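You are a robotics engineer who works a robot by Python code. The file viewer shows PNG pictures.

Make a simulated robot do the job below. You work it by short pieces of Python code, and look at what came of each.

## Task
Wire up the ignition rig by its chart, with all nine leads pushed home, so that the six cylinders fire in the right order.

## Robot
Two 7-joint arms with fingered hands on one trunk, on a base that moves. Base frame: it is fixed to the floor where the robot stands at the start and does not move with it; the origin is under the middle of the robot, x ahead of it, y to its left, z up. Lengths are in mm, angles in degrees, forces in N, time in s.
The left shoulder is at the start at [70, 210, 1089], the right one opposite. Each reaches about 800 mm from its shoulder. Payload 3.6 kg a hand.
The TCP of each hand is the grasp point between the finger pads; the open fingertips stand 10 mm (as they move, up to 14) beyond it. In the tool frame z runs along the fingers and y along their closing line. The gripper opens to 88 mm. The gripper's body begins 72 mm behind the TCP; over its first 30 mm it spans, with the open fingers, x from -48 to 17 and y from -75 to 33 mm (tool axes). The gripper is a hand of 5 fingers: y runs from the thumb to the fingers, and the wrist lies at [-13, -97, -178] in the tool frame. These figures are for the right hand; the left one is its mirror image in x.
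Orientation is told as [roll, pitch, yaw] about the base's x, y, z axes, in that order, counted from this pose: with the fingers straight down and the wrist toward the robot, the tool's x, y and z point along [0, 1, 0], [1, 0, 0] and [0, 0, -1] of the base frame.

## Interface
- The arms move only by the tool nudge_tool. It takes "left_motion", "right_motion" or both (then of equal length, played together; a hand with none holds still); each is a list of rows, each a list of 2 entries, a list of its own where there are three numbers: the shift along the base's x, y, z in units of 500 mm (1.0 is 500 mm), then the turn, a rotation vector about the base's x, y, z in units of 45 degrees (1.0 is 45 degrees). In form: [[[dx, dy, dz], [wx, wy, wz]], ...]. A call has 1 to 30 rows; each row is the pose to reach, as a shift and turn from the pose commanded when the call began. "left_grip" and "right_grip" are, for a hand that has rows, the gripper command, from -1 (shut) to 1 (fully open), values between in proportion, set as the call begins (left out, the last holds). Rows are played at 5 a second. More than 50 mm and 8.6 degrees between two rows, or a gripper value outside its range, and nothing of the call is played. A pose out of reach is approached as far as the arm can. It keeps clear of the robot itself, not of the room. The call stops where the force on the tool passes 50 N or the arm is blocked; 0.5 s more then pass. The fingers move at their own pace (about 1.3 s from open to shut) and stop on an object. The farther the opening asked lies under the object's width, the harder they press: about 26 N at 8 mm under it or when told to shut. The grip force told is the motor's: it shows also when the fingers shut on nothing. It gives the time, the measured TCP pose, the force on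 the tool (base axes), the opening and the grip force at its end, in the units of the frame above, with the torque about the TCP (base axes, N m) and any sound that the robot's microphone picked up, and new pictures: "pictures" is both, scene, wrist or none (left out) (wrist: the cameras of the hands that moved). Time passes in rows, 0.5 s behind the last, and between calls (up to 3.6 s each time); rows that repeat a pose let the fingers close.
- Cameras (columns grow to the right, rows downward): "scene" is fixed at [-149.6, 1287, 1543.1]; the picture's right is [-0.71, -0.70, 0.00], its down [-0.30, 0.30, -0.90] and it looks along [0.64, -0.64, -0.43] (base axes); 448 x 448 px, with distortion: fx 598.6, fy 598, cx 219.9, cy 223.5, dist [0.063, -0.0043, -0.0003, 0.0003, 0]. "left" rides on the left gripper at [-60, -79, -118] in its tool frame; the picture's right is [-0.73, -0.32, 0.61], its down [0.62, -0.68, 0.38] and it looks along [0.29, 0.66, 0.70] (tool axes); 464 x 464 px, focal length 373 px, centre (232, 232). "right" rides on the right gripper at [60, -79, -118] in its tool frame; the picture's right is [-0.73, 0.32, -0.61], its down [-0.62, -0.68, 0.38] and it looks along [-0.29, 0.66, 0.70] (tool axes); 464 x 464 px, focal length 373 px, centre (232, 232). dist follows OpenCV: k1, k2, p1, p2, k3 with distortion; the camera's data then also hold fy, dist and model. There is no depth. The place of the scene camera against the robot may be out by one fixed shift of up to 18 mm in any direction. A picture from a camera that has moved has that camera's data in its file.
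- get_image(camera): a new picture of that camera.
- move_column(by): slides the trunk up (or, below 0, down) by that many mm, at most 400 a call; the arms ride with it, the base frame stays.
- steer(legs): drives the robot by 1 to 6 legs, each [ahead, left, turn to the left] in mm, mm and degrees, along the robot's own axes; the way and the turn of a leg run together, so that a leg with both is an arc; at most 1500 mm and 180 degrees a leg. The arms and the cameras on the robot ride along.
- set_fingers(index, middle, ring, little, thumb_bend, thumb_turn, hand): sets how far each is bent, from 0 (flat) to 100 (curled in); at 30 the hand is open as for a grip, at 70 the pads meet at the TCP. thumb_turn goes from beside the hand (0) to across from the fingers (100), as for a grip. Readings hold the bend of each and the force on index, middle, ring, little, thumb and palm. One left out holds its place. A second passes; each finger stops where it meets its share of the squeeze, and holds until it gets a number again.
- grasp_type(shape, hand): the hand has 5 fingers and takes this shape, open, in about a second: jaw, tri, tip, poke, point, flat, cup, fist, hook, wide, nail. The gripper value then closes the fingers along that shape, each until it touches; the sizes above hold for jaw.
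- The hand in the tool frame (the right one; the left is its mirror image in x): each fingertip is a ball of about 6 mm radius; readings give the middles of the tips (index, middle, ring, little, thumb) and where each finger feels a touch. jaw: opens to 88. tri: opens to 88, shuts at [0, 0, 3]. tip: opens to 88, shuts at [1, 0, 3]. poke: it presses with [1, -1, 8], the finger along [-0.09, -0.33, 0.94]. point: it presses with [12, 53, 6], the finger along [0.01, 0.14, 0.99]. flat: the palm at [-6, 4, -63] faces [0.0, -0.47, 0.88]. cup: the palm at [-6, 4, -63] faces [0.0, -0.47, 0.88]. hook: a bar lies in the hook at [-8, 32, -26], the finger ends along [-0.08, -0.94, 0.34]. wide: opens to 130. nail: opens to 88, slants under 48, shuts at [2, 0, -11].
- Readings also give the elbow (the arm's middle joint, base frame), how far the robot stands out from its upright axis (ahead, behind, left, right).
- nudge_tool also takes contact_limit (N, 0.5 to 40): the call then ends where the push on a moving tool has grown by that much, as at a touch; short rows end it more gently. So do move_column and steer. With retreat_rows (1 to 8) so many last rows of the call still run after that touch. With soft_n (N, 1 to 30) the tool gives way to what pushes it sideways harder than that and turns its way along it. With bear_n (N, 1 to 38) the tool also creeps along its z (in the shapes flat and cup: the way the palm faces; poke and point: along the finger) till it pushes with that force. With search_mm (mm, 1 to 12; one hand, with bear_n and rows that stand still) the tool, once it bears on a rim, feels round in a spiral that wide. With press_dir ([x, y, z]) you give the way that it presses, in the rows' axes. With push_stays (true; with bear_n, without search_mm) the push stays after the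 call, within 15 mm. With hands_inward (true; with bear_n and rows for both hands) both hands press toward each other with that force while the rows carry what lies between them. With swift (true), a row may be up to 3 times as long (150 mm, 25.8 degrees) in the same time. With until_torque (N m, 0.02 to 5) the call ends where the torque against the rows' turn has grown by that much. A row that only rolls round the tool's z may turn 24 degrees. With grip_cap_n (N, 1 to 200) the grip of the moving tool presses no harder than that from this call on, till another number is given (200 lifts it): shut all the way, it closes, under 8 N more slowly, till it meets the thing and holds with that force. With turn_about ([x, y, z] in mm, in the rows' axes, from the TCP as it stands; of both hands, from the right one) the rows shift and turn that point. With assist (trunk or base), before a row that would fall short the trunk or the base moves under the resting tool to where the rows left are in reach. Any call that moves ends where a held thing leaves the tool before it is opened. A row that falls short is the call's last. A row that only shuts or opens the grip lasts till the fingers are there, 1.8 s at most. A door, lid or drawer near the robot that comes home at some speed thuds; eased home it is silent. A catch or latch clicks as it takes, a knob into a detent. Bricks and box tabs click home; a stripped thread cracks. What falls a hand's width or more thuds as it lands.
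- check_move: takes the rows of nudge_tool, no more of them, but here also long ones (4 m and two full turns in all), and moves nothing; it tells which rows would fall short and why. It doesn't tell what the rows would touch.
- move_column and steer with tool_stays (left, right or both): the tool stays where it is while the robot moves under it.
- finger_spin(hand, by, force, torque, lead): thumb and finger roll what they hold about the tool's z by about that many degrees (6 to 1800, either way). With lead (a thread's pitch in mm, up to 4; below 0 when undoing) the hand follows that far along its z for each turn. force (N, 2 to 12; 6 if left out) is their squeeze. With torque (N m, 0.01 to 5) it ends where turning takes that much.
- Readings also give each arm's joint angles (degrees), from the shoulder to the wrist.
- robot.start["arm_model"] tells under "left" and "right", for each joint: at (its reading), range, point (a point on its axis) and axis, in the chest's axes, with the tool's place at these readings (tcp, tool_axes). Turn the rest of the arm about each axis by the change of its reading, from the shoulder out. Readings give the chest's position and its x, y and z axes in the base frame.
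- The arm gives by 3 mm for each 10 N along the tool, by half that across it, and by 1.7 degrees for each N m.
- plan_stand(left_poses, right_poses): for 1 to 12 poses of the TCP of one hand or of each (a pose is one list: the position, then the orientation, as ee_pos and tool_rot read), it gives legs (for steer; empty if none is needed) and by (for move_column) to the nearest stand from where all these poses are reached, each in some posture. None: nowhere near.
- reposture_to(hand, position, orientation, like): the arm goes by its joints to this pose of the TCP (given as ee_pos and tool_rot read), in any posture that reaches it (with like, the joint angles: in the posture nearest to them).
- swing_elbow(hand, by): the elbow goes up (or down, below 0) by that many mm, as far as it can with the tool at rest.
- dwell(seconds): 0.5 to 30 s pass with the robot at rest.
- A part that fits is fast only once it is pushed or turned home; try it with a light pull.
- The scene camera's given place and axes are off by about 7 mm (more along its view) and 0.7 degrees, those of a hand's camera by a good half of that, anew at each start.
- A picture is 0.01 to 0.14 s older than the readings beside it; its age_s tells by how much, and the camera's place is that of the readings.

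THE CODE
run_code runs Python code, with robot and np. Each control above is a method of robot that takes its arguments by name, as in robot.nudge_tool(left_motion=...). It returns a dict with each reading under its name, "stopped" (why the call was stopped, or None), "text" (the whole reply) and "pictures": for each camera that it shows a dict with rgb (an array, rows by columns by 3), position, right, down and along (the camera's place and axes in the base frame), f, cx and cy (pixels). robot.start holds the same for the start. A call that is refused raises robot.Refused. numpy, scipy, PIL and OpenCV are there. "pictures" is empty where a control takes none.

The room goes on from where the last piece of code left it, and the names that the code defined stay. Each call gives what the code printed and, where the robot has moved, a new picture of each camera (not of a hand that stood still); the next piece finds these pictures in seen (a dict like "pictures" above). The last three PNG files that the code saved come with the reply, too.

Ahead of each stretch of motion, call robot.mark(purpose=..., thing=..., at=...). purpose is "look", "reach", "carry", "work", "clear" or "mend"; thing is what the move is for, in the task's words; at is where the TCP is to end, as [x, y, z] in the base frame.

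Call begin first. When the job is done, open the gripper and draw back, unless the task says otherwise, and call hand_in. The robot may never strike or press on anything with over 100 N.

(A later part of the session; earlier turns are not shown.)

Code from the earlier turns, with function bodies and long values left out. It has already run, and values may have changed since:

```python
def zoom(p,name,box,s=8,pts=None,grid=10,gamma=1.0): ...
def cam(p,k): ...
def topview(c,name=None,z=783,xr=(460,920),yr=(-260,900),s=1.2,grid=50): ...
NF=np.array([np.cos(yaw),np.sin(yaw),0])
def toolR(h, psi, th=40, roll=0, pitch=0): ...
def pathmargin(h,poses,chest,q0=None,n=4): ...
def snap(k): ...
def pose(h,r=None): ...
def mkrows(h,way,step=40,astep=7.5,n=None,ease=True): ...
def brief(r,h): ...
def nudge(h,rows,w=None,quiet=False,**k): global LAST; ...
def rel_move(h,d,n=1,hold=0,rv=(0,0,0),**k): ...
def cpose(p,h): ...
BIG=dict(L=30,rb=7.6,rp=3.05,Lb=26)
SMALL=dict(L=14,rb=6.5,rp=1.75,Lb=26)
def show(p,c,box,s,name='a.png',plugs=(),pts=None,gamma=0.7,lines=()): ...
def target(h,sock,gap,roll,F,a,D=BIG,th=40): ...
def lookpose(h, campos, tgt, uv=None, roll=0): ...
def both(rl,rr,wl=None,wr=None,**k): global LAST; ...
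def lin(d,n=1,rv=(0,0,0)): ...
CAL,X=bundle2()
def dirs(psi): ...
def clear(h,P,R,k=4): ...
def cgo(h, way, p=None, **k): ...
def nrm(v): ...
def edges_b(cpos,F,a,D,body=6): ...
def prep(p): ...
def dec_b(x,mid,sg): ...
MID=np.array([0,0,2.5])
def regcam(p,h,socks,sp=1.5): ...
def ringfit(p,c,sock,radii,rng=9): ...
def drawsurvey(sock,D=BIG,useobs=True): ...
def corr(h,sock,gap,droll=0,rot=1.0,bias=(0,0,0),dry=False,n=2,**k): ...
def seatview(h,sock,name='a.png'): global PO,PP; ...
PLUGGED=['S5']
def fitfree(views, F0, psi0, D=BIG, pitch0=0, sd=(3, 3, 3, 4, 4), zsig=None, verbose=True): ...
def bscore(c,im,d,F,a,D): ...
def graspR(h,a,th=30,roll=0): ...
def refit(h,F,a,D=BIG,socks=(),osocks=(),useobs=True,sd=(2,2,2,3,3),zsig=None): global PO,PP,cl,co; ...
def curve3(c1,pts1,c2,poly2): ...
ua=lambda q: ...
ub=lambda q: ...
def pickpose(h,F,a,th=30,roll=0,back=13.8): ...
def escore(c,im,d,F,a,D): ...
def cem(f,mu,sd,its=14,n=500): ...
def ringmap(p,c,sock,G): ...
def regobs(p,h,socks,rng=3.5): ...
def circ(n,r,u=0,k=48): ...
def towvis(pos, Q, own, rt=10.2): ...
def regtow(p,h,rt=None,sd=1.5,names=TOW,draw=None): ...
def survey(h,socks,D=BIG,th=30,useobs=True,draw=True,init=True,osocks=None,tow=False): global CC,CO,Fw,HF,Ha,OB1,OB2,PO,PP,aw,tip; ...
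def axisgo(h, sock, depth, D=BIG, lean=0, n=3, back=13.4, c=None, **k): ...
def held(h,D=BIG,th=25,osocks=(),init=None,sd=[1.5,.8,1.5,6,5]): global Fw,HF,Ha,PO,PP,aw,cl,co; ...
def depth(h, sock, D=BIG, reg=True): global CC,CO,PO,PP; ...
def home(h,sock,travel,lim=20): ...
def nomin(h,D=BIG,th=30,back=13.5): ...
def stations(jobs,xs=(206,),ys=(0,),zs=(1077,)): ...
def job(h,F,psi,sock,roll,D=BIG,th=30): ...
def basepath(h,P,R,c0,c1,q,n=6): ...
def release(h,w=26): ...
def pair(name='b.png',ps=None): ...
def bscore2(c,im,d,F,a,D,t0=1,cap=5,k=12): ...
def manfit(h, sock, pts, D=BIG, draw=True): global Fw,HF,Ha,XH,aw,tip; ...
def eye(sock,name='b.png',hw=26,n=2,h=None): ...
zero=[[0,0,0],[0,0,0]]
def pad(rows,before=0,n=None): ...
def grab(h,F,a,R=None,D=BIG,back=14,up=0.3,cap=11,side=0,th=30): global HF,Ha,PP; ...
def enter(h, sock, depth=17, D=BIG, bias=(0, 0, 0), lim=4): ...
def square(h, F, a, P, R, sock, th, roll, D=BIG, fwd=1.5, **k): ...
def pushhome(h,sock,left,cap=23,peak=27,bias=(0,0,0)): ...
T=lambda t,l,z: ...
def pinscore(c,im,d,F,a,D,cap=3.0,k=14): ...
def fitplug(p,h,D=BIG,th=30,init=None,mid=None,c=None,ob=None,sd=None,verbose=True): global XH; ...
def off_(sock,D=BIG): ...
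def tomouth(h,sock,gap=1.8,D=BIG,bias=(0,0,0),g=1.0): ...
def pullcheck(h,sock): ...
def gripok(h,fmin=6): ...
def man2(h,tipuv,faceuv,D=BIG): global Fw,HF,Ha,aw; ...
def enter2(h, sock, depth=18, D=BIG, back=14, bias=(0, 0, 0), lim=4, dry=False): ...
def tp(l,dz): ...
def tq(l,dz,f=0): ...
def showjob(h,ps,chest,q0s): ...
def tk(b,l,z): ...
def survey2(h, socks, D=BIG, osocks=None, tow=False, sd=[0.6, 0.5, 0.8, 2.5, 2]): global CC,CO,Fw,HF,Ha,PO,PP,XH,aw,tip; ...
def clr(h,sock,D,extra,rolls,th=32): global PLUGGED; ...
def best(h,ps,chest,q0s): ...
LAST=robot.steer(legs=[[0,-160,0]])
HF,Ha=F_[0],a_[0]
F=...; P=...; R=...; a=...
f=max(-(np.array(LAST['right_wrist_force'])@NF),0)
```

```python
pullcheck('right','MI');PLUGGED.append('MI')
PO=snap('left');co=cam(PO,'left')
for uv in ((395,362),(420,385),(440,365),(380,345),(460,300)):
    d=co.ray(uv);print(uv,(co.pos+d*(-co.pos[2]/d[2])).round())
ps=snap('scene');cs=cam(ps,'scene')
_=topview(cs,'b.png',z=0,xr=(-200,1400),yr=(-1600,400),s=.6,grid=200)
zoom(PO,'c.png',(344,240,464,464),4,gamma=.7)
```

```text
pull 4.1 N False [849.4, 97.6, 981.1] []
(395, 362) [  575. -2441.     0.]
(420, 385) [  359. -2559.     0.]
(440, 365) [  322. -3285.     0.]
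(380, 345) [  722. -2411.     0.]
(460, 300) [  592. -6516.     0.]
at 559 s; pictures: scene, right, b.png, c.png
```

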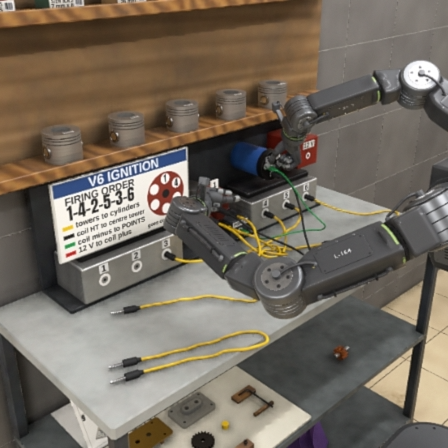

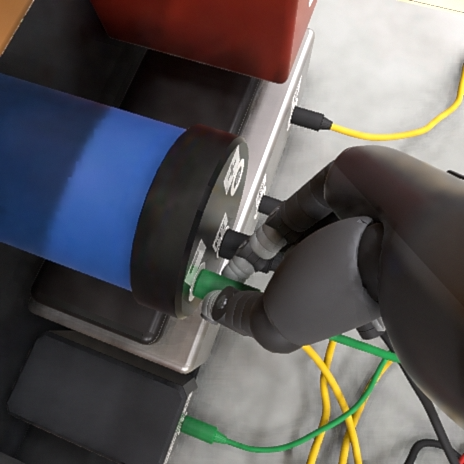

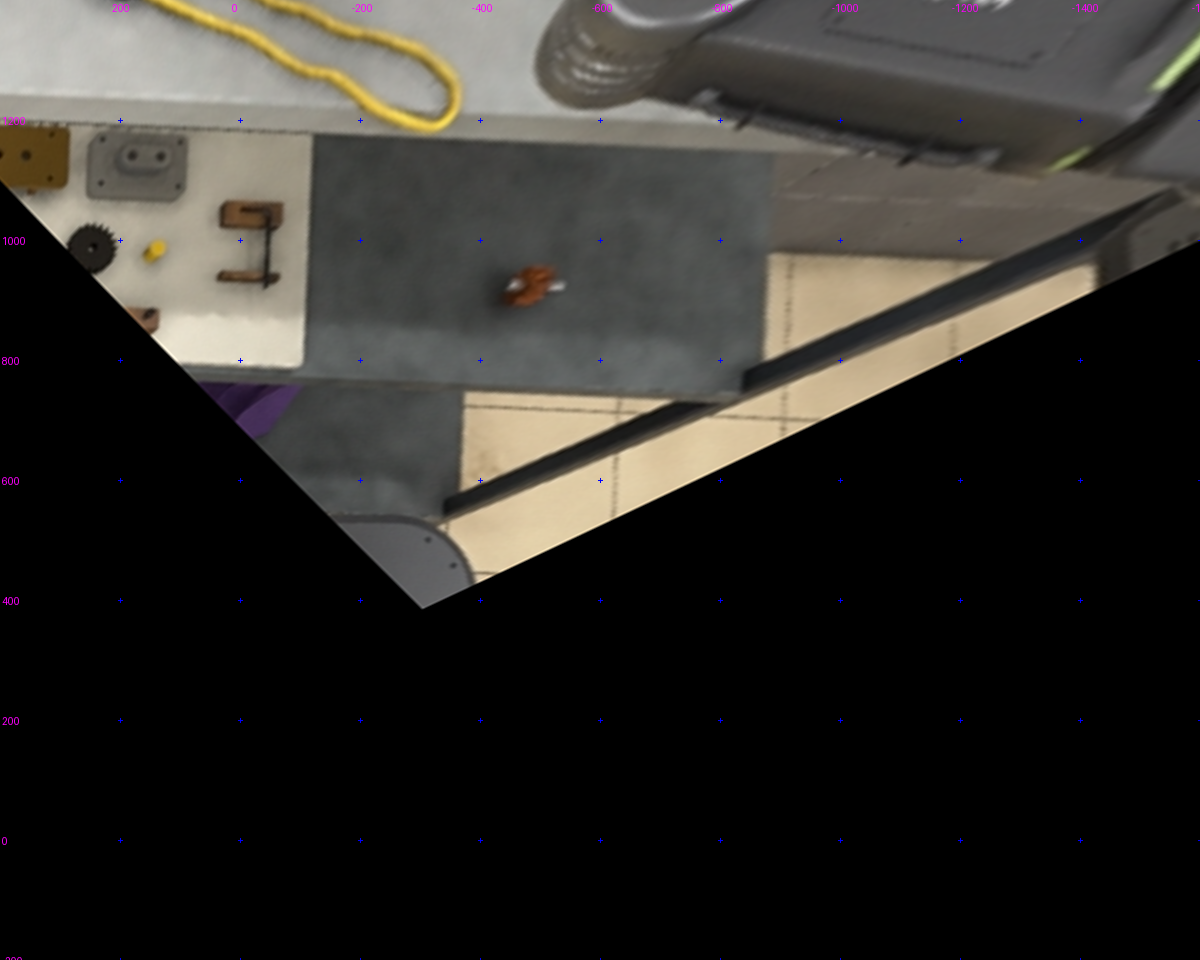

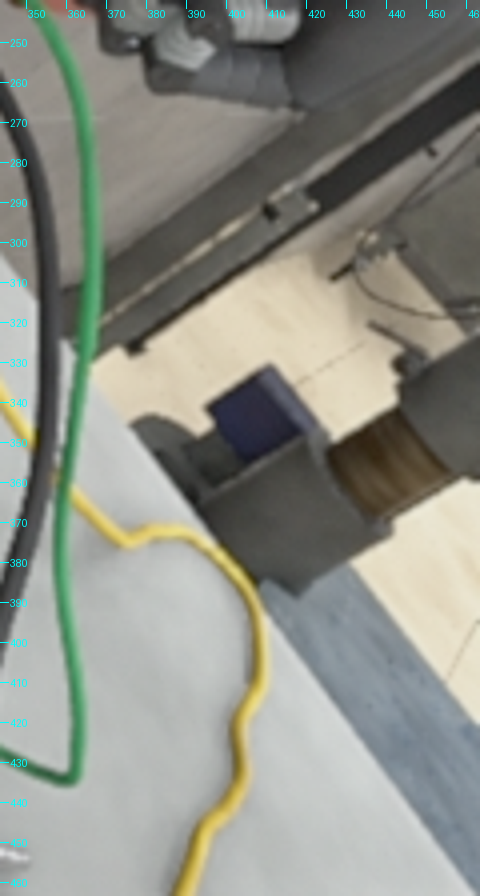

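```python
P,R=pose('right')
robot.mark(purpose='clear',thing='green plug in the minus socket',at=[750,70,1015])
release('right',21)
P,R=pose('right')
wr=[(P-R[:,2]*30-NF*8,R),(np.array([745,75,1020.]),toolR('right',30,30,25))]
Rl=toolR('left',-112,30);wl=[(np.array([705,470,880.]),Rl)]
chest=np.array(LAST['chest position']);print([(round(m),q.astype(int).tolist()) for m,q in pathmargin('left',[pose('left')]+wl,chest,q0=LAST['left_joint angles'])])
rr=mkrows('right',wr,step=24,astep=7.5);rl=mkrows('left',wl,step=24)
both(rl,rr,wr=28)
PP1=snap('right');PO1=snap('left');pair('b.png',(PP1,PO1))
_=topview(cam(PP1,'right'),'a.png',z=787,xr=(580,860),yr=(-40,300),s=3.6,grid=20)
```

```text
[(11, [45, 48, -25, 75, 127, -70, 17]), (17, [43, 77, -42, 87, 119, -64, -15])]
stop: None | t 562.9 pos [705.7, 471.7, 880.3] rot [-30.3, -0.1, -22.2] F [1.1, -0.4, 0.4] T [-0.03, 0.02, 0.01] w 28.3 gf 0.1
  J [37.6, 74.0, -32.2, 86.1, 114.8, -67.3, -13.5] tips [-1.2, 20.0, 2.8] [0.2, -20.8, 1.3] ff [0.1, 0.0, 0.1, 0.1, 0.0, 0.1]
  > left joints allow a turn about the tool's z of: [30.0, -60.0]
  > right joints allow a turn about the tool's z of: [80.0, -220.0]
stop: None | t 562.9 pos [746.4, 75.0, 1020.6] rot [30.1, 24.7, -60.2] F [0.6, -1.1, 0.2] T [0.01, 0.01, 0.0] w 27.1 gf 0.1
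  J [132.0, 21.7, -118.0, 103.4, -82.6, 66.5, -27.2] tips [-0.2, 19.5, 2.6] [0.2, -21.0, 3.2] ff [0.1, 0.0, 0.0, 0.0, 0.1, 0.0]
  > left joints allow a turn about the tool's z of: [30.0, -60.0]
  > right joints allow a turn about the tool's z of: [80.0, -220.0]
at 563 s; pictures: scene, right, left, b.png, a.png
```

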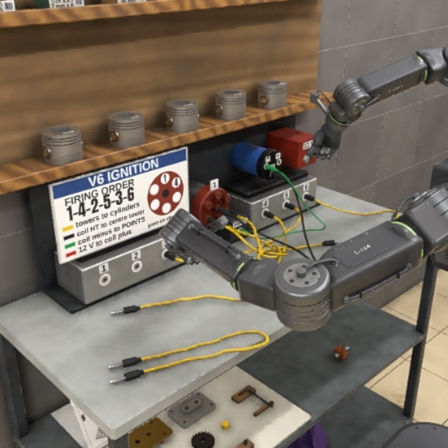

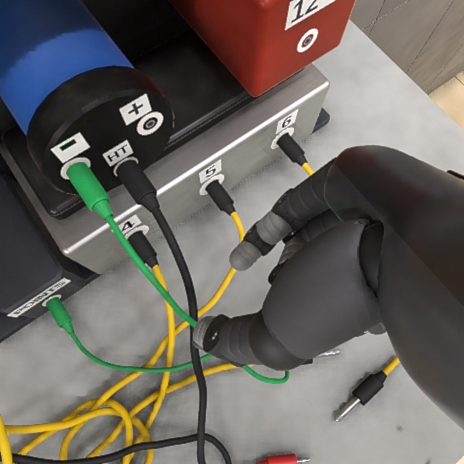

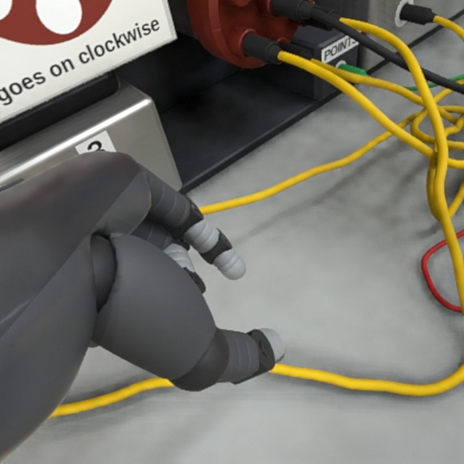

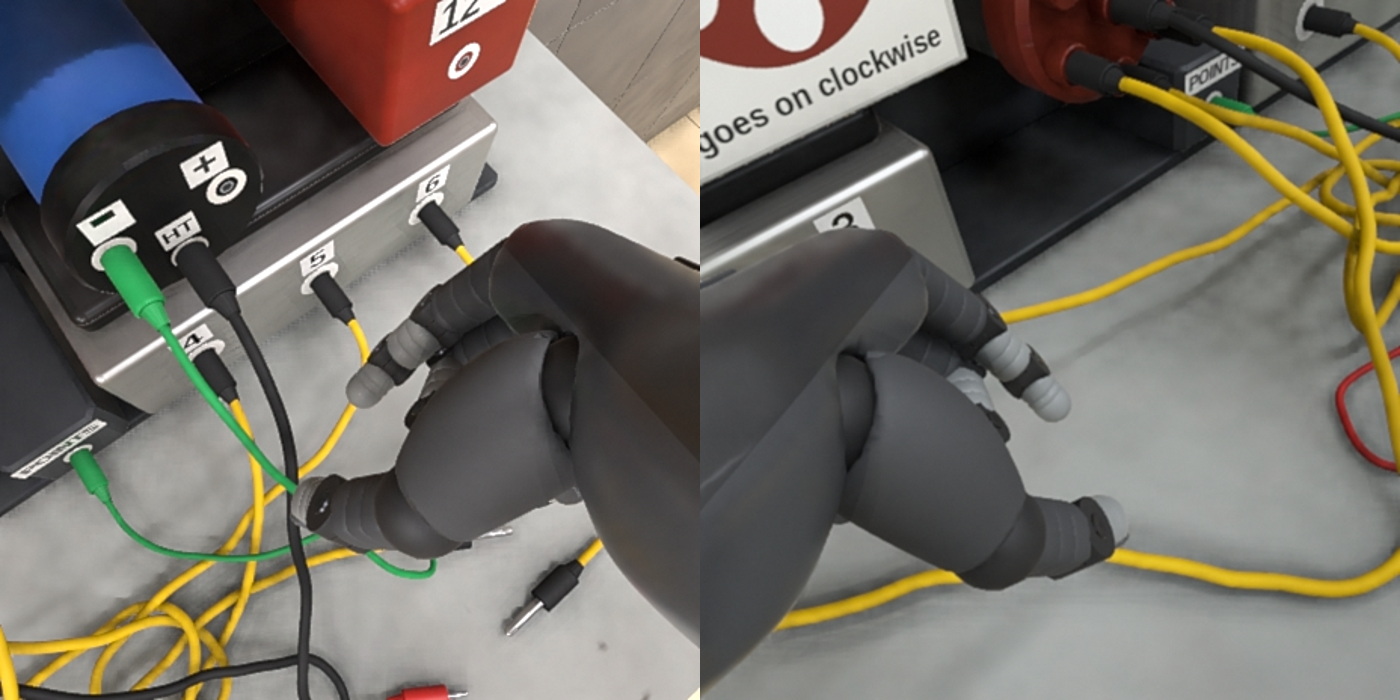

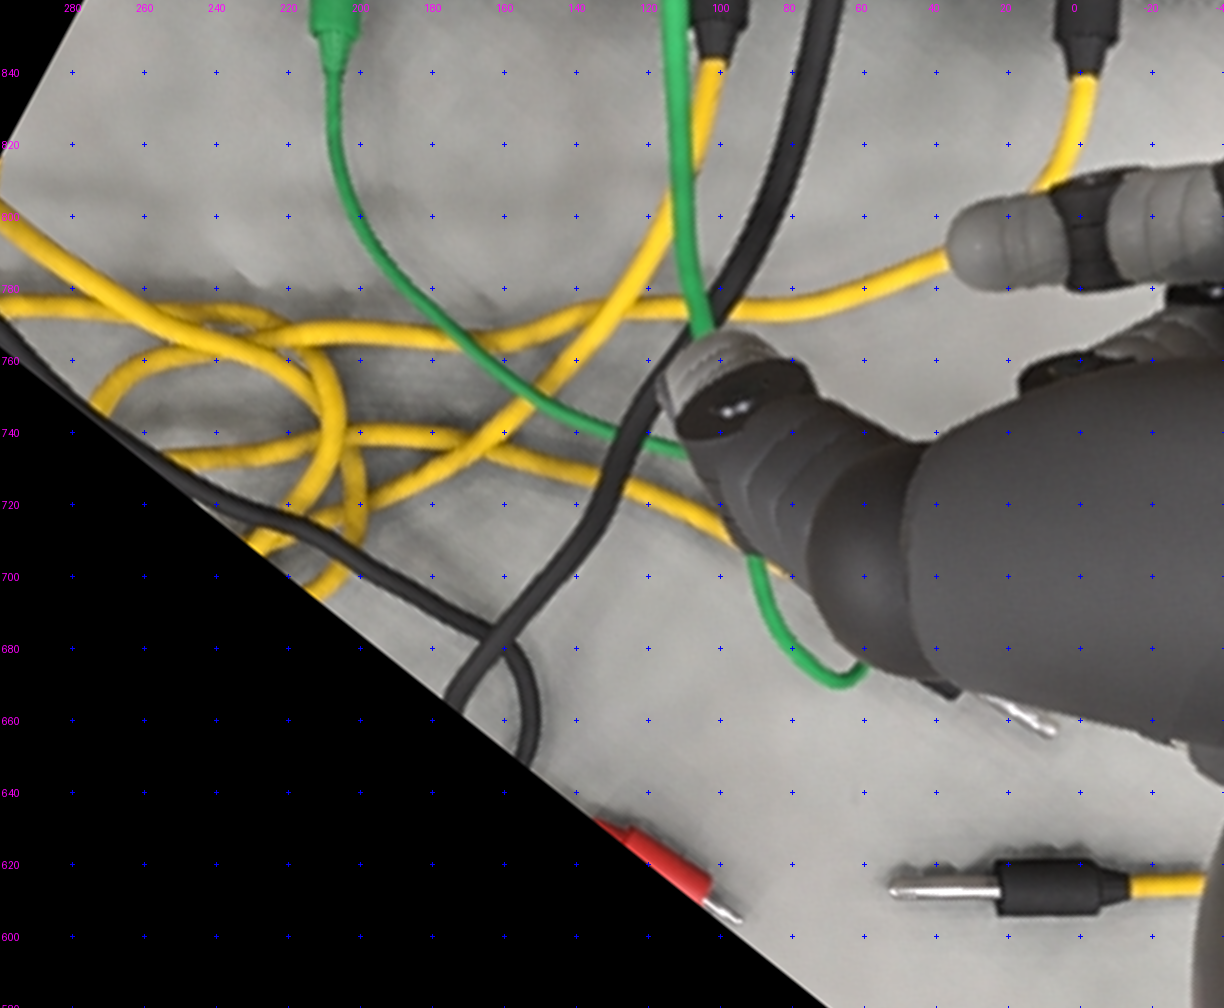

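```python
robot.mark(purpose='reach',thing='free plug of the yellow lead from cylinder 4',at=[700,40,1015])
LAST=robot.move_column(by=135);print(LAST['stopped'],LAST['chest position'],LAST['left_ee_pos'],LAST['right_ee_pos'])
LAST=robot.steer(legs=[[-10,-428,0]]);print(LAST['stopped'],LAST['robot x, y, heading'],LAST['chest position']);brief(LAST,'right');brief(LAST,'left')
PP=snap('left');cl=cam(PP,'left');ps=snap('scene');zoom(ps,'c.png',(220,160,400,310),6,gamma=.8)
_=topview(cl,'a.png',z=787,xr=(540,860),yr=(-120,200),s=3.4,grid=20)
```

```text
None [215.3, 94.0, 1205.9] [705.4, 470.8, 1012.9] [748.2, 75.8, 1154.4]
None [198.2, -342.3, 0.2] [204.1, -343.3, 1206.0]
stop: None | t 568.3 pos [737.0, -363.6, 1155.6] rot [30.2, 24.9, -60.3] F [1.1, -0.7, -0.2] T [0.02, 0.0, -0.01] w 27.1 gf 0.0
  J [132.2, 21.8, -117.9, 103.4, -82.4, 66.6, -27.2] tips [-0.2, 19.5, 2.6] [0.2, -21.0, 3.2] ff [0.0, 0.0, 0.0, 0.0, 0.0, 0.1]
stop: None | t 568.3 pos [696.8, 31.5, 1013.7] rot [-30.0, 0.2, -22.4] F [-0.8, 0.9, 1.1] T [0.01, 0.02, -0.03] w 28.3 gf 0.1
  J [39.7, 74.9, -35.2, 86.4, 115.5, -66.6, -13.6] tips [-1.2, 20.0, 2.8] [0.2, -20.8, 1.3] ff [0.0, 0.1, 0.0, 0.0, 0.1, 0.0]
at 568 s; pictures: scene, right, left, c.png, a.png
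```

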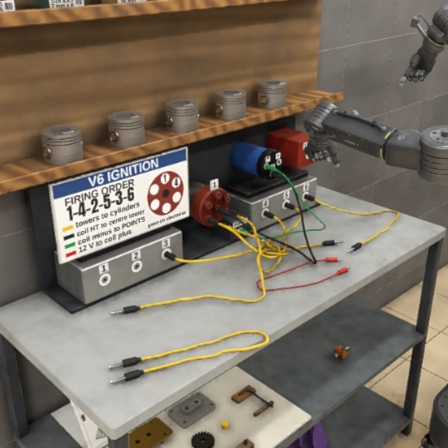

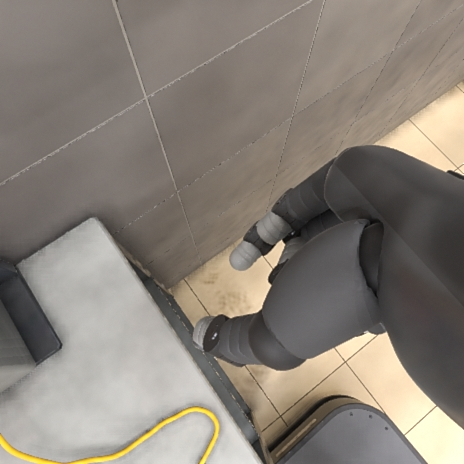

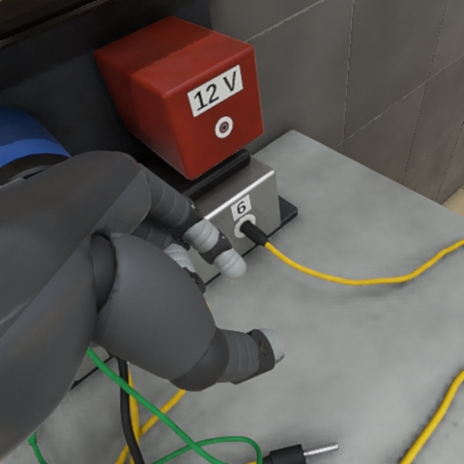

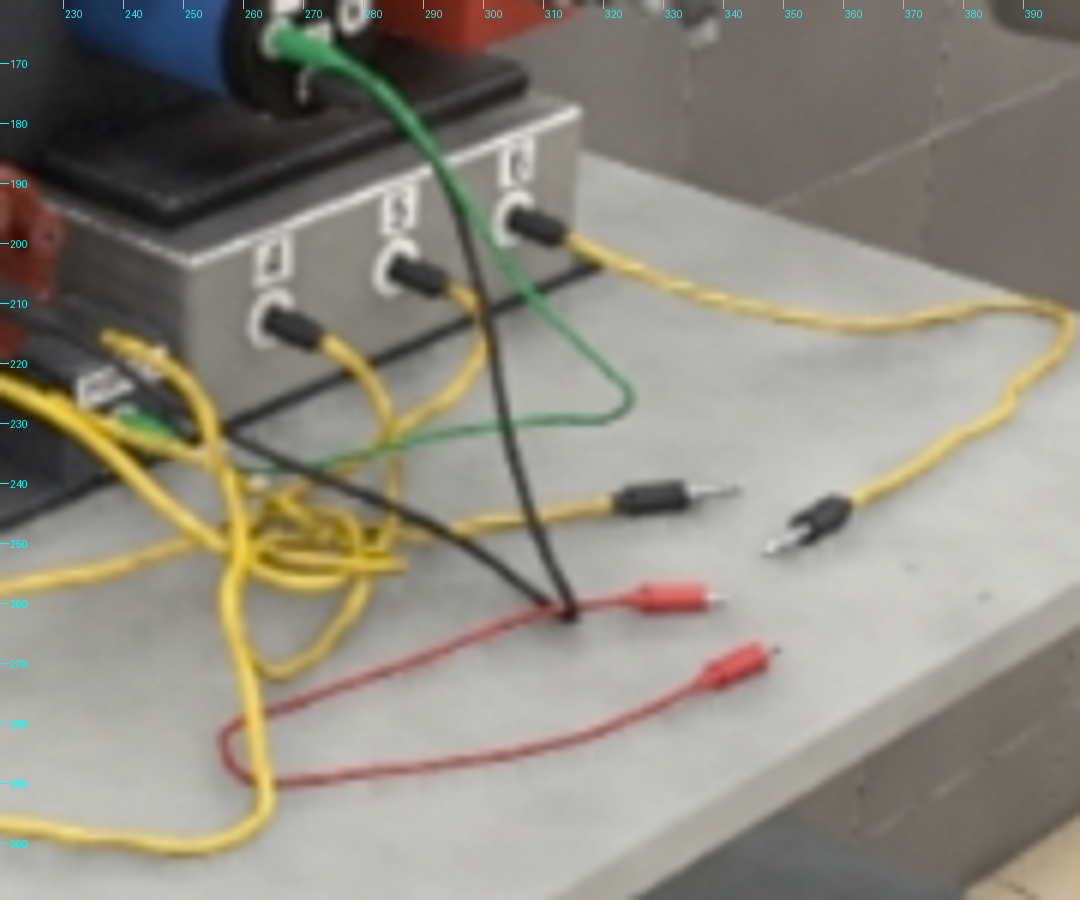

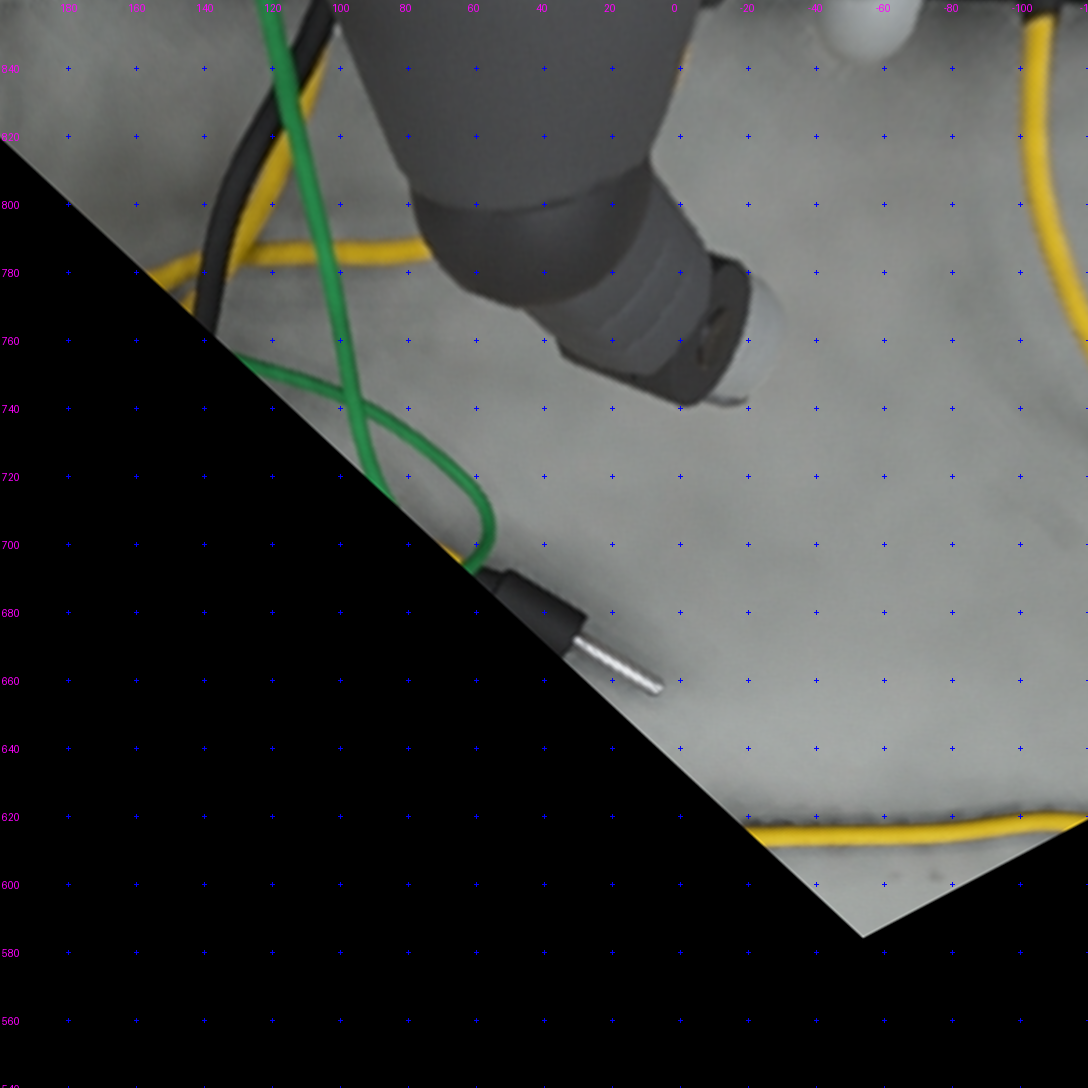

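```python
FE,aE=np.array([671,31,788.2]),dirs(-121)[0]
Pk,Rk=pickpose('left',FE,aE,30);chest=np.array(LAST['chest position'])
wl=[(Pk+aE*14+[0,0,110],Rk),(Pk+aE*4+[0,0,24],Rk)]
print([(round(m),q.astype(int).tolist()) for m,q in pathmargin('left',[pose('left')]+wl,chest,q0=LAST['left_joint angles'])])
Pq,Rq=lookpose('right',np.array([715,-250,1010.]),[715,80,850],roll=5);print(Pq,clear('right',Pq,Rq,2))
print([(round(m),q.astype(int).tolist()) for m,q in pathmargin('right',[pose('right'),(Pq,Rq)],chest,q0=LAST['right_joint angles'])])
Pq2,Rq2=lookpose('right',np.array([720,-100,1100.]),X['T4']-NF*10,roll=5);print(Pq2,clear('right',Pq2,Rq2,2))
print([(round(m),q.astype(int).tolist()) for m,q in pathmargin('right',[(Pq,Rq),(Pq2,Rq2)],chest,q0=LAST['right_joint angles'])])
rl=mkrows('left',wl,step=20);rr=mkrows('right',[(Pq,Rq)],step=30,astep=8);print(len(rl),len(rr))
print(robot.check_move(left_motion=pad(rl,0,max(len(rl),len(rr))),right_motion=pad(rr,0,max(len(rl),len(rr))))['text'].split('\n')[0])
```

```text
[(16, [43, 75, -40, 86, 117, -65, -15]), (17, [29, 69, -37, 78, 119, -64, -35]), (16, [27, 58, -36, 62, 115, -65, -46])]
[ 715.65515934 -141.45260717  900.53752115] [(79, 'k3', 'bankR'), (80, 'k1', 'v12')]
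[(12, [129, 22, -115, 103, -84, 69, -27]), (0, [46, -6, -48, 47, -87, 52, -172])]
[761.74551128   1.61693575 991.85051707] [(40, 'k1', 'v12'), (41, 'k3', 'v12')]
[(13, [80, -7, -134, 47, -142, -37, -39]), (-1, [81, -23, -118, 37, -164, -6, -9])]
12 13
every row is in reach
at 568 s; pictures: scene
```

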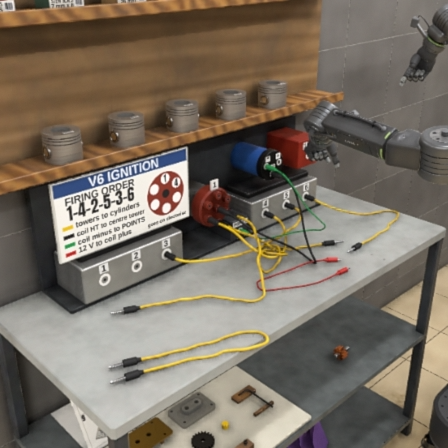

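```python
def obsearch(h,tgt,cps,rolls=(-20,0,20),uvs=None,start=None,q0=None,top=6):
    out=[];start=start or pose(h);q0=q0 if q0 is not None else LAST[h+'_joint angles'];chest=np.array(LAST['chest position'])
    for cp in cps:
        for roll in rolls:
            for uv in (uvs or [None]):
                Pq,Rq=lookpose(h,np.array(cp,float),tgt,uv=uv,roll=roll);m,q=pathmargin(h,[start,(Pq,Rq)],chest,q0=q0,n=5)[1]
                out.append((round(m),cp,roll,uv,Pq.round().tolist(),q.astype(int).tolist()))
    for o in sorted(out,key=lambda o:-o[0])[:top]: print(o)
obsearch('right',X['T4']-NF*10,[(720,-120,1090),(680,-110,1070),(650,-90,1060),(700,-150,1110)],uvs=[(130,215),(110,130)],top=10)
print()
obsearch('right',[715,80,850],[(715,-250,1010),(690,-240,1050)],uvs=[(130,215),(110,130)],top=6)
```

```text
(18, (700, -150, 1110), -20, (110, 130), [693.0, -42.0, 1000.0], [72, -5, -92, 67, -97, 20, -76])
(17, (700, -150, 1110), 0, (110, 130), [713.0, -56.0, 989.0], [73, -6, -91, 62, -90, 23, -103])
(16, (700, -150, 1110), -20, (130, 215), [723.0, -36.0, 1009.0], [63, -7, -80, 66, -134, 22, -56])
(16, (700, -150, 1110), 0, (130, 215), [739.0, -44.0, 1005.0], [70, -7, -90, 60, -117, 13, -82])
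(16, (700, -150, 1110), 20, (110, 130), [738.0, -67.0, 986.0], [74, -7, -89, 56, -88, 26, -127])
(10, (700, -150, 1110), 20, (130, 215), [755.0, -50.0, 1007.0], [89, -13, -120, 54, -114, -7, -70])
(9, (680, -110, 1070), -20, (110, 130), [685.0, 4.0, 966.0], [64, -14, -90, 56, -117, 15, -63])
(9, (680, -110, 1070), 0, (110, 130), [705.0, -11.0, 954.0], [69, -14, -96, 52, -104, 13, -89])
(8, (720, -120, 1090), -20, (110, 130), [711.0, -11.0, 981.0], [67, -15, -85, 47, -80, 24, -104])
(8, (680, -110, 1070), 20, (110, 130), [728.0, -24.0, 951.0], [71, -15, -96, 48, -97, 15, -115])

(34, (690, -240, 1050), -20, (130, 215), [677.0, -140.0, 934.0], [63, 11, -89, 78, -84, 24, -107])
(34, (690, -240, 1050), -20, (110, 130), [650.0, -157.0, 927.0], [61, 11, -83, 77, -80, 41, -113])
(31, (690, -240, 1050), 0, (130, 215), [694.0, -144.0, 930.0], [59, 8, -78, 70, -81, 33, -138])
(31, (690, -240, 1050), 0, (110, 130), [673.0, -165.0, 916.0], [62, 8, -81, 70, -80, 44, -135])
(27, (715, -250, 1010), -20, (110, 130), [668.0, -158.0, 896.0], [53, 4, -72, 60, -71, 49, -139])
(26, (715, -250, 1010), -20, (130, 215), [694.0, -139.0, 905.0], [49, 3, -68, 61, -74, 38, -140])
at 568 s; pictures: none, as the robot has not moved
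```

```python
Pq,Rq=lookpose('right',np.array([700,-240,1040.]),[715,80,850],roll=-20)
rl=mkrows('left',wl,step=19);rr=mkrows('right',[(Pq,Rq)],step=30,astep=8)
robot.mark(purpose='reach',thing='free plug of the yellow lead from cylinder 4',at=Pk.round().tolist())
both(rl,rr)
F,a=refit('left',FE,aE,useobs=False,sd=(3,3,1,5,2),zsig=.3)
PO=snap('right');pair()
```

```text
stop: None | t 571.9 pos [676.8, 41.4, 816.2] rot [-30.1, 0.0, -31.0] F [-0.4, -0.3, 0.1] T [-0.02, -0.02, 0.0] w 28.3 gf 0.2
  J [28.6, 60.0, -40.2, 64.0, 118.5, -63.4, -45.9] tips [-1.2, 20.0, 2.8] [0.2, -20.8, 1.3] ff [0.0, 0.1, 0.0, 0.0, 0.0, 0.0]
  > left joints allow a turn about the tool's z of: [20.0, -150.0]
  > right joints allow a turn about the tool's z of: [20.0, -70.0]
stop: None | t 571.9 pos [684.0, -137.8, 927.2] rot [76.2, 30.5, 22.8] F [-0.7, 0.3, -0.5] T [0.01, 0.0, -0.01] w 27.1 gf 0.1
  J [90.9, -1.0, -133.3, 74.1, -122.6, -18.1, -32.0] tips [-0.2, 19.5, 2.6] [0.2, -21.0, 3.2] ff [0.1, 0.1, 0.0, 0.0, 0.0, 0.0]
  > left joints allow a turn about the tool's z of: [20.0, -150.0]
  > right joints allow a turn about the tool's z of: [20.0, -70.0]
plug at [ 671.6   32.   788.2 -122.3   -0.1] score 92.4
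body centre in tool [17.   1.3 23.9] axis [-0.86 -0.02  0.5 ]
at 572 s; pictures: scene, right, left, a.png, b.png
```

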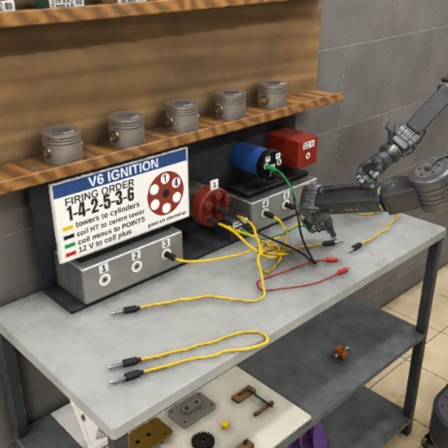

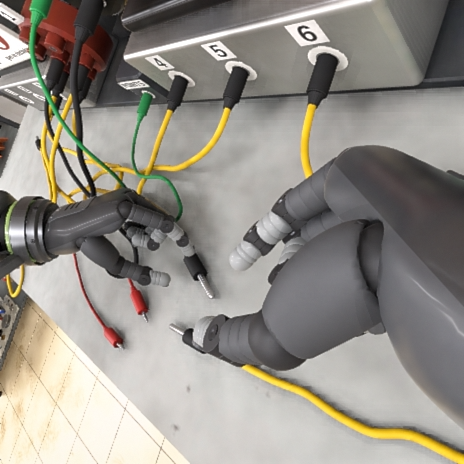

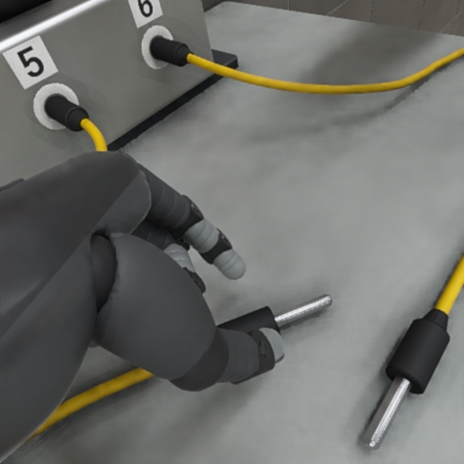

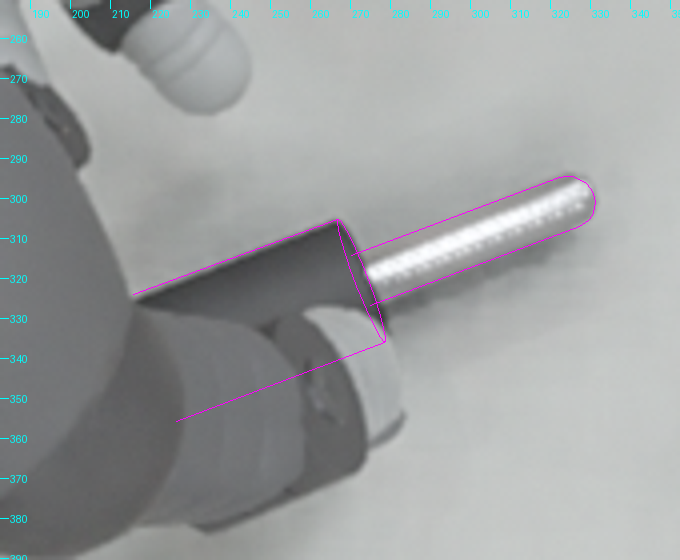

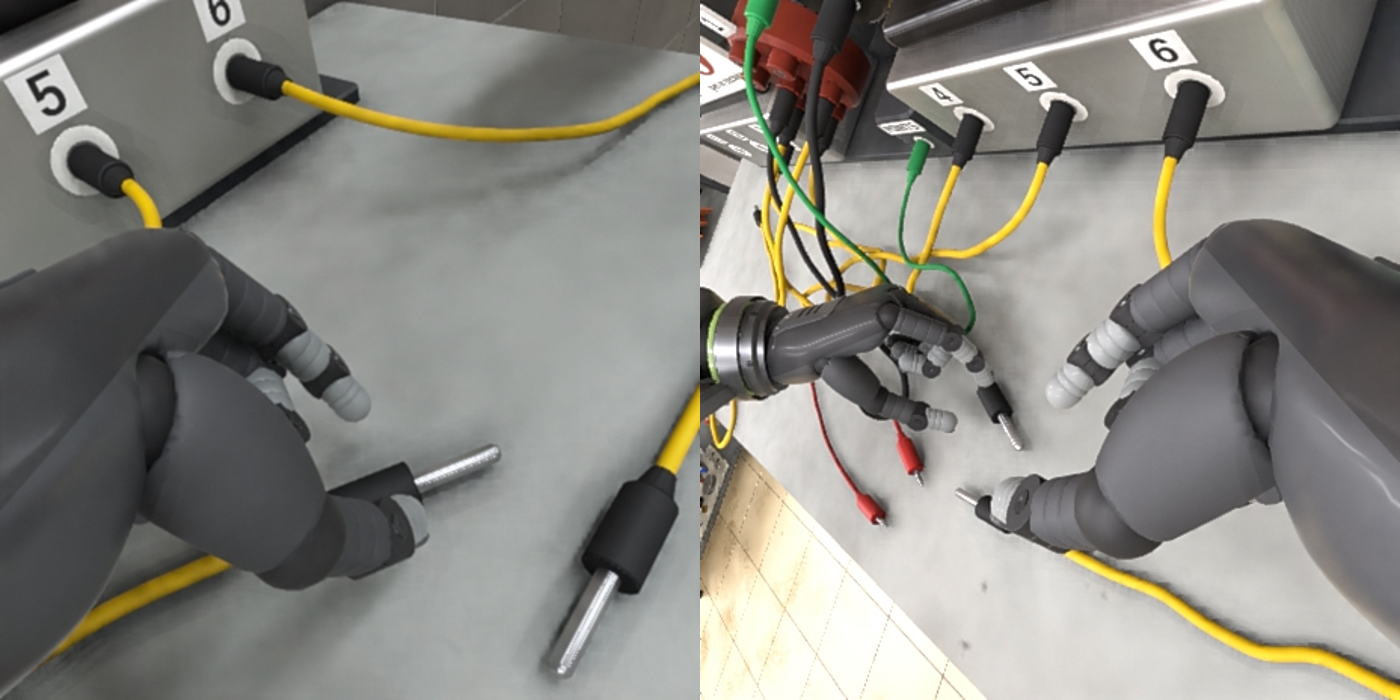

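```python
def grab2(h,F,a,R=None,D=BIG,back=14.5,up=0.7,cap=11,th=30,zmin=787.3):
    # down till the nail touches the bench, then close a little above that
    global PP,HF,Ha
    R=graspR(h,a,th) if R is None else R;Pk=F-a*back-R@(MID+[0,-.6,0]);Pk[2]=zmin
    cgo(h,[(Pk+[0,0,8],R),(Pk,R)],p=PP,step=6,contact_limit=2.5,quiet=True)
    z=LAST[h+'_ee_pos'][2];fz=LAST[h+'_wrist_force'][2];print('down:',LAST['stopped'] is not None,LAST[h+'_ee_pos'],LAST[h+'_wrist_force'],[l for l in LAST['text'].split('\n') if 'touch' in l])
    if z>793.5: print('stopped high');return False
    rel_move(h,np.array([0,0,up+max(fz,0)*.25]),n=1,hold=4,w=0,grip_cap_n=cap)
    PP=snap(h);HF,Ha=fitplug(PP,h,D,th=th,init=[back,-.6,0,th,0],sd=[1.5,.8,1.5,3,4])
    P,R=cpose(PP,h);c=cam(PP,h);q=c.proj(P+R@HF);show(PP,c,(q[0]-85,q[1]-70,q[0]+85,q[1]+70),4,'a.png',plugs=[(P+R@HF,R@Ha,D)]);return True
grab2('left',F,a,back=15,up=.6)
PO=snap('right');zoom(PO,'b.png',(20,120,240,360),4)
```

```text
down: True [680.4, 46.4, 790.0] [-0.4, -0.5, 1.8] ['left_touch: [-, -, -, -, [4.0, -23.0, 10.1]]']
stop: None | t 575.6 pos [681.7, 45.0, 791.5] rot [-29.8, -0.2, -31.9] F [-0.7, -0.8, 1.6] T [0.06, 0.0, 0.01] w 6.0 gf 11.0
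  J [30.6, 55.1, -40.4, 55.4, 117.0, -65.9, -51.5] tips [-7.6, 7.9, 4.2] [2.6, -10.8, 1.5] ff [11.2, 0.1, 0.0, 0.0, 13.1, 0.1]
  > left_touch: [[-6.3, 5.5, 4.0], -, -, -, [2.1, -8.3, 2.5]]
  > left joints allow a turn about the tool's z of: [10.0, -150.0]
plug fit [behind,dy,dn,tilt,yaw] [ 19.2  -0.5  -1.5  40.  -31. ] score [80.1]
at 576 s; pictures: scene, left, a.png, b.png
```

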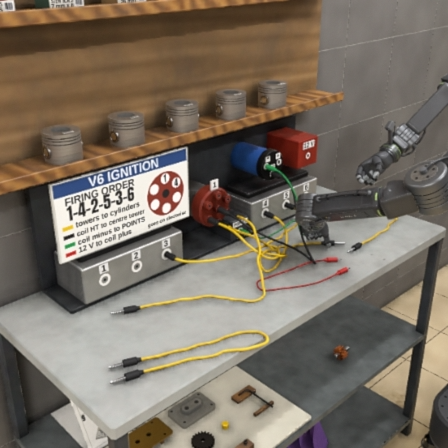

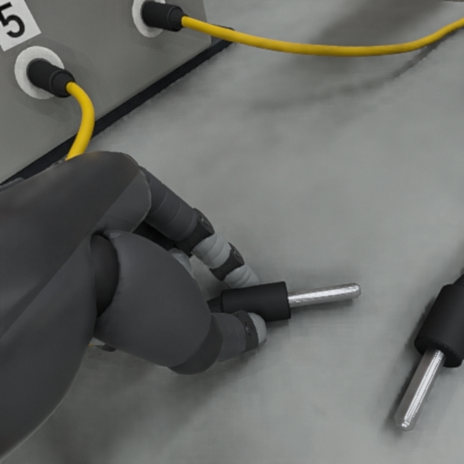

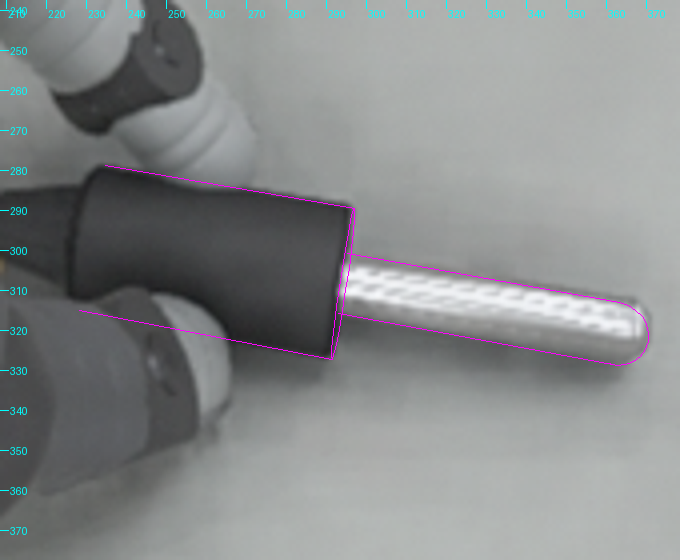

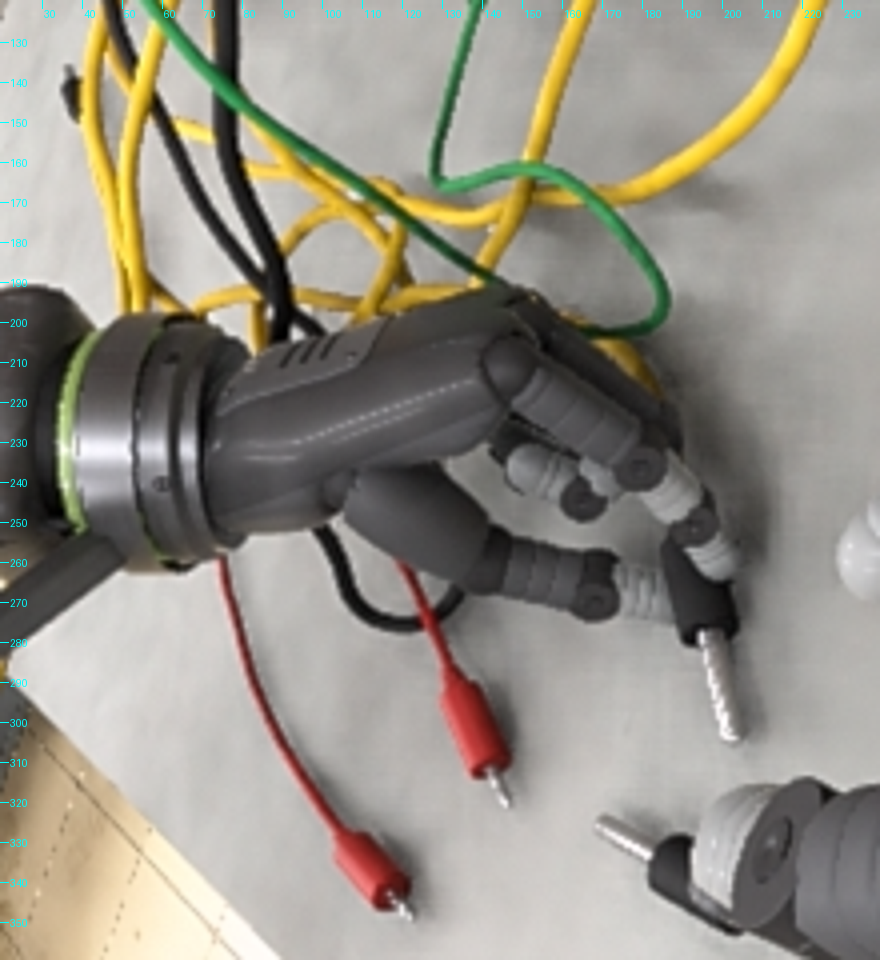

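```python
PP=snap('left');HF,Ha=fitplug(PP,'left',BIG,th=32,init=[18,-.6,0,33,-14],sd=[2,1,1.5,4,6])
P,R=cpose(PP,'left');c=cam(PP,'left');q=c.proj(P+R@HF);_=show(PP,c,(q[0]-95,q[1]-70,q[0]+85,q[1]+70),5,'a.png',plugs=[(P+R@HF,R@Ha,BIG)],gamma=.7)
LAST=robot.dwell(seconds=0.5);brief(LAST,'left')
```

```text
plug fit [behind,dy,dn,tilt,yaw] [ 16.   -1.7   0.6  34.2 -12.3] score [95.4]
stop: None | t 576.3 pos [681.6, 44.9, 791.6] rot [-29.8, -0.1, -32.0] F [-0.8, -1.1, 1.6] T [0.03, -0.01, -0.04] w 5.3 gf 10.8
  J [30.6, 55.2, -40.4, 55.5, 117.0, -65.9, -51.5] tips [-1.3, 9.1, 3.7] [3.3, -12.7, 2.2] ff [13.4, 0.1, 0.0, 0.0, 13.9, 0.0]
  > left_touch: [[-0.2, 5.7, 3.1], -, -, -, [2.7, -8.7, 2.8]]
at 576 s; pictures: scene, a.png
```

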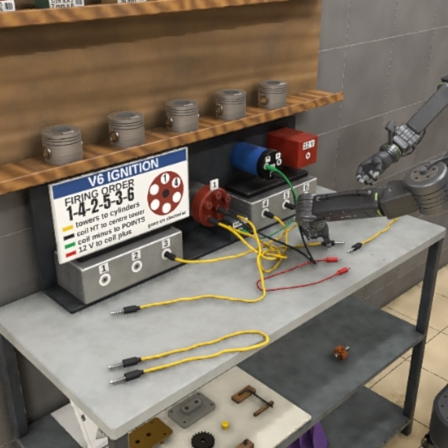

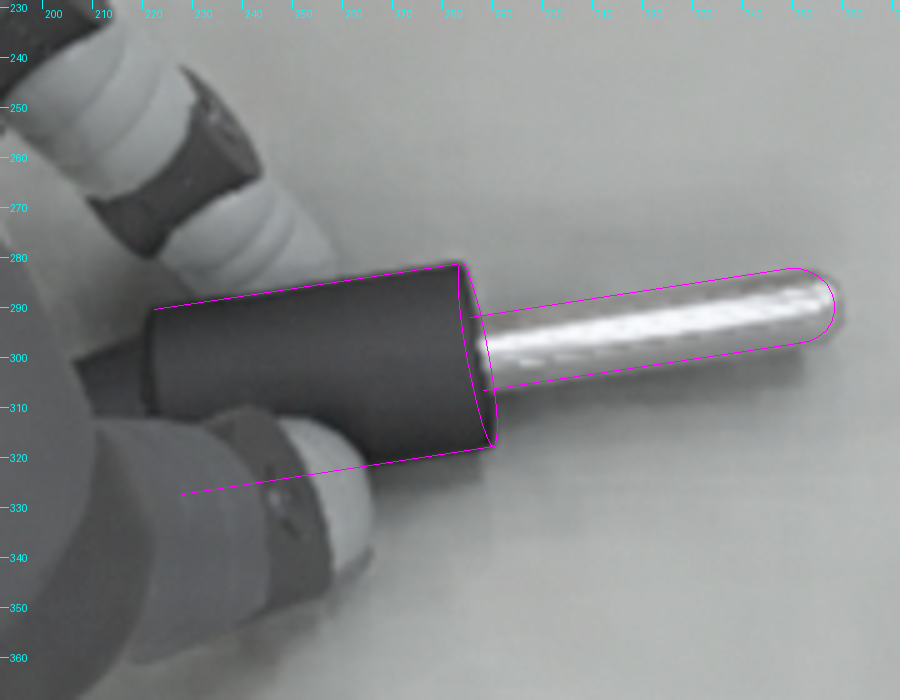

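```python
P,R=pose('left');chest=np.array(LAST['chest position'])
w1=[(P+[-2,3,28],R),(np.array([672,85,868.]),toolR('left',-100,30,3)),(np.array([685,160,905.]),toolR('left',-60,30,10))]
Pt,Rt=target('left','T4',14,18,*nomin('left',BIG,30,16),BIG,30)
w2=[(np.array([735,228,935.]),toolR('left',-18,30,16)),(Pt,Rt)]
print(Pt,[(round(m),q.astype(int).tolist()) for m,q in pathmargin('left',[(P,R)]+w1+w2+[(Pt+NF*45,Rt)],chest,q0=LAST['left_joint angles'])][1:])
robot.mark(purpose='carry',thing='yellow plug from cylinder 4 to tower 4',at=Pt.round().tolist())
Pq,Rq=lookpose('right',np.array([700,-150,1110.]),X['T4']-NF*10,roll=-20)
rl=mkrows('left',w1,step=15,astep=6);rr=mkrows('right',[(Pq,Rq)],step=20,astep=7);print(len(rl),len(rr))
both(rl,pad(rr,max(0,len(rl)-len(rr))))
PP=snap('left');PO=snap('right');pair()
ps=snap('scene');zoom(ps,'c.png',(210,150,390,300),6,gamma=.8)
```

```text
[808.51264239 248.68898165 926.70290623] [(14, [29, 58, -38, 60, 117, -67, -48]), (25, [9, 67, -16, 78, 110, -56, -21]), (39, [-8, 77, -3, 85, 91, -42, 32]), (26, [26, 75, -29, 78, 63, -55, 87]), (24, [58, 60, -55, 53, 57, -57, 96]), (24, [70, 46, -62, 26, 61, -53, 84])]
15 8
stop: None | t 580.5 pos [685.2, 161.0, 903.9] rot [-30.1, 10.1, 29.9] F [0.3, -1.6, 0.3] T [-0.02, 0.01, 0.03] w 5.4 gf 10.6
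  J [18.7, 86.9, -40.0, 86.2, 102.8, -31.9, 30.4] tips [-1.3, 9.1, 3.7] [0.6, -12.0, 3.1] ff [12.0, 0.1, 0.0, 0.1, 12.3, 0.1]
  > left_touch: [[-2.3, 6.1, 4.1], -, -, -, [0.6, -9.1, 2.4]]
  > left joints allow a turn about the tool's z of: [0.0, -60.0]
  > right joints allow a turn about the tool's z of: [60.0, -70.0]
stop: None | t 580.5 pos [722.1, -36.4, 1009.1] rot [83.8, 26.9, 7.3] F [0.2, 0.0, -0.1] T [0.05, 0.05, -0.01] w 27.1 gf 0.1
  J [69.3, -5.5, -89.1, 68.1, -139.9, 17.8, -39.6] tips [-0.2, 19.5, 2.6] [0.2, -21.0, 3.2] ff [0.1, 0.0, 0.0, 0.0, 0.0, 0.1]
  > left_touch: [[-2.3, 6.1, 4.1], -, -, -, [0.6, -9.1, 2.4]]
  > left joints allow a turn about the tool's z of: [0.0, -60.0]
  > right joints allow a turn about the tool's z of: [60.0, -70.0]
at 581 s; pictures: scene, right, left, b.png, c.png
```

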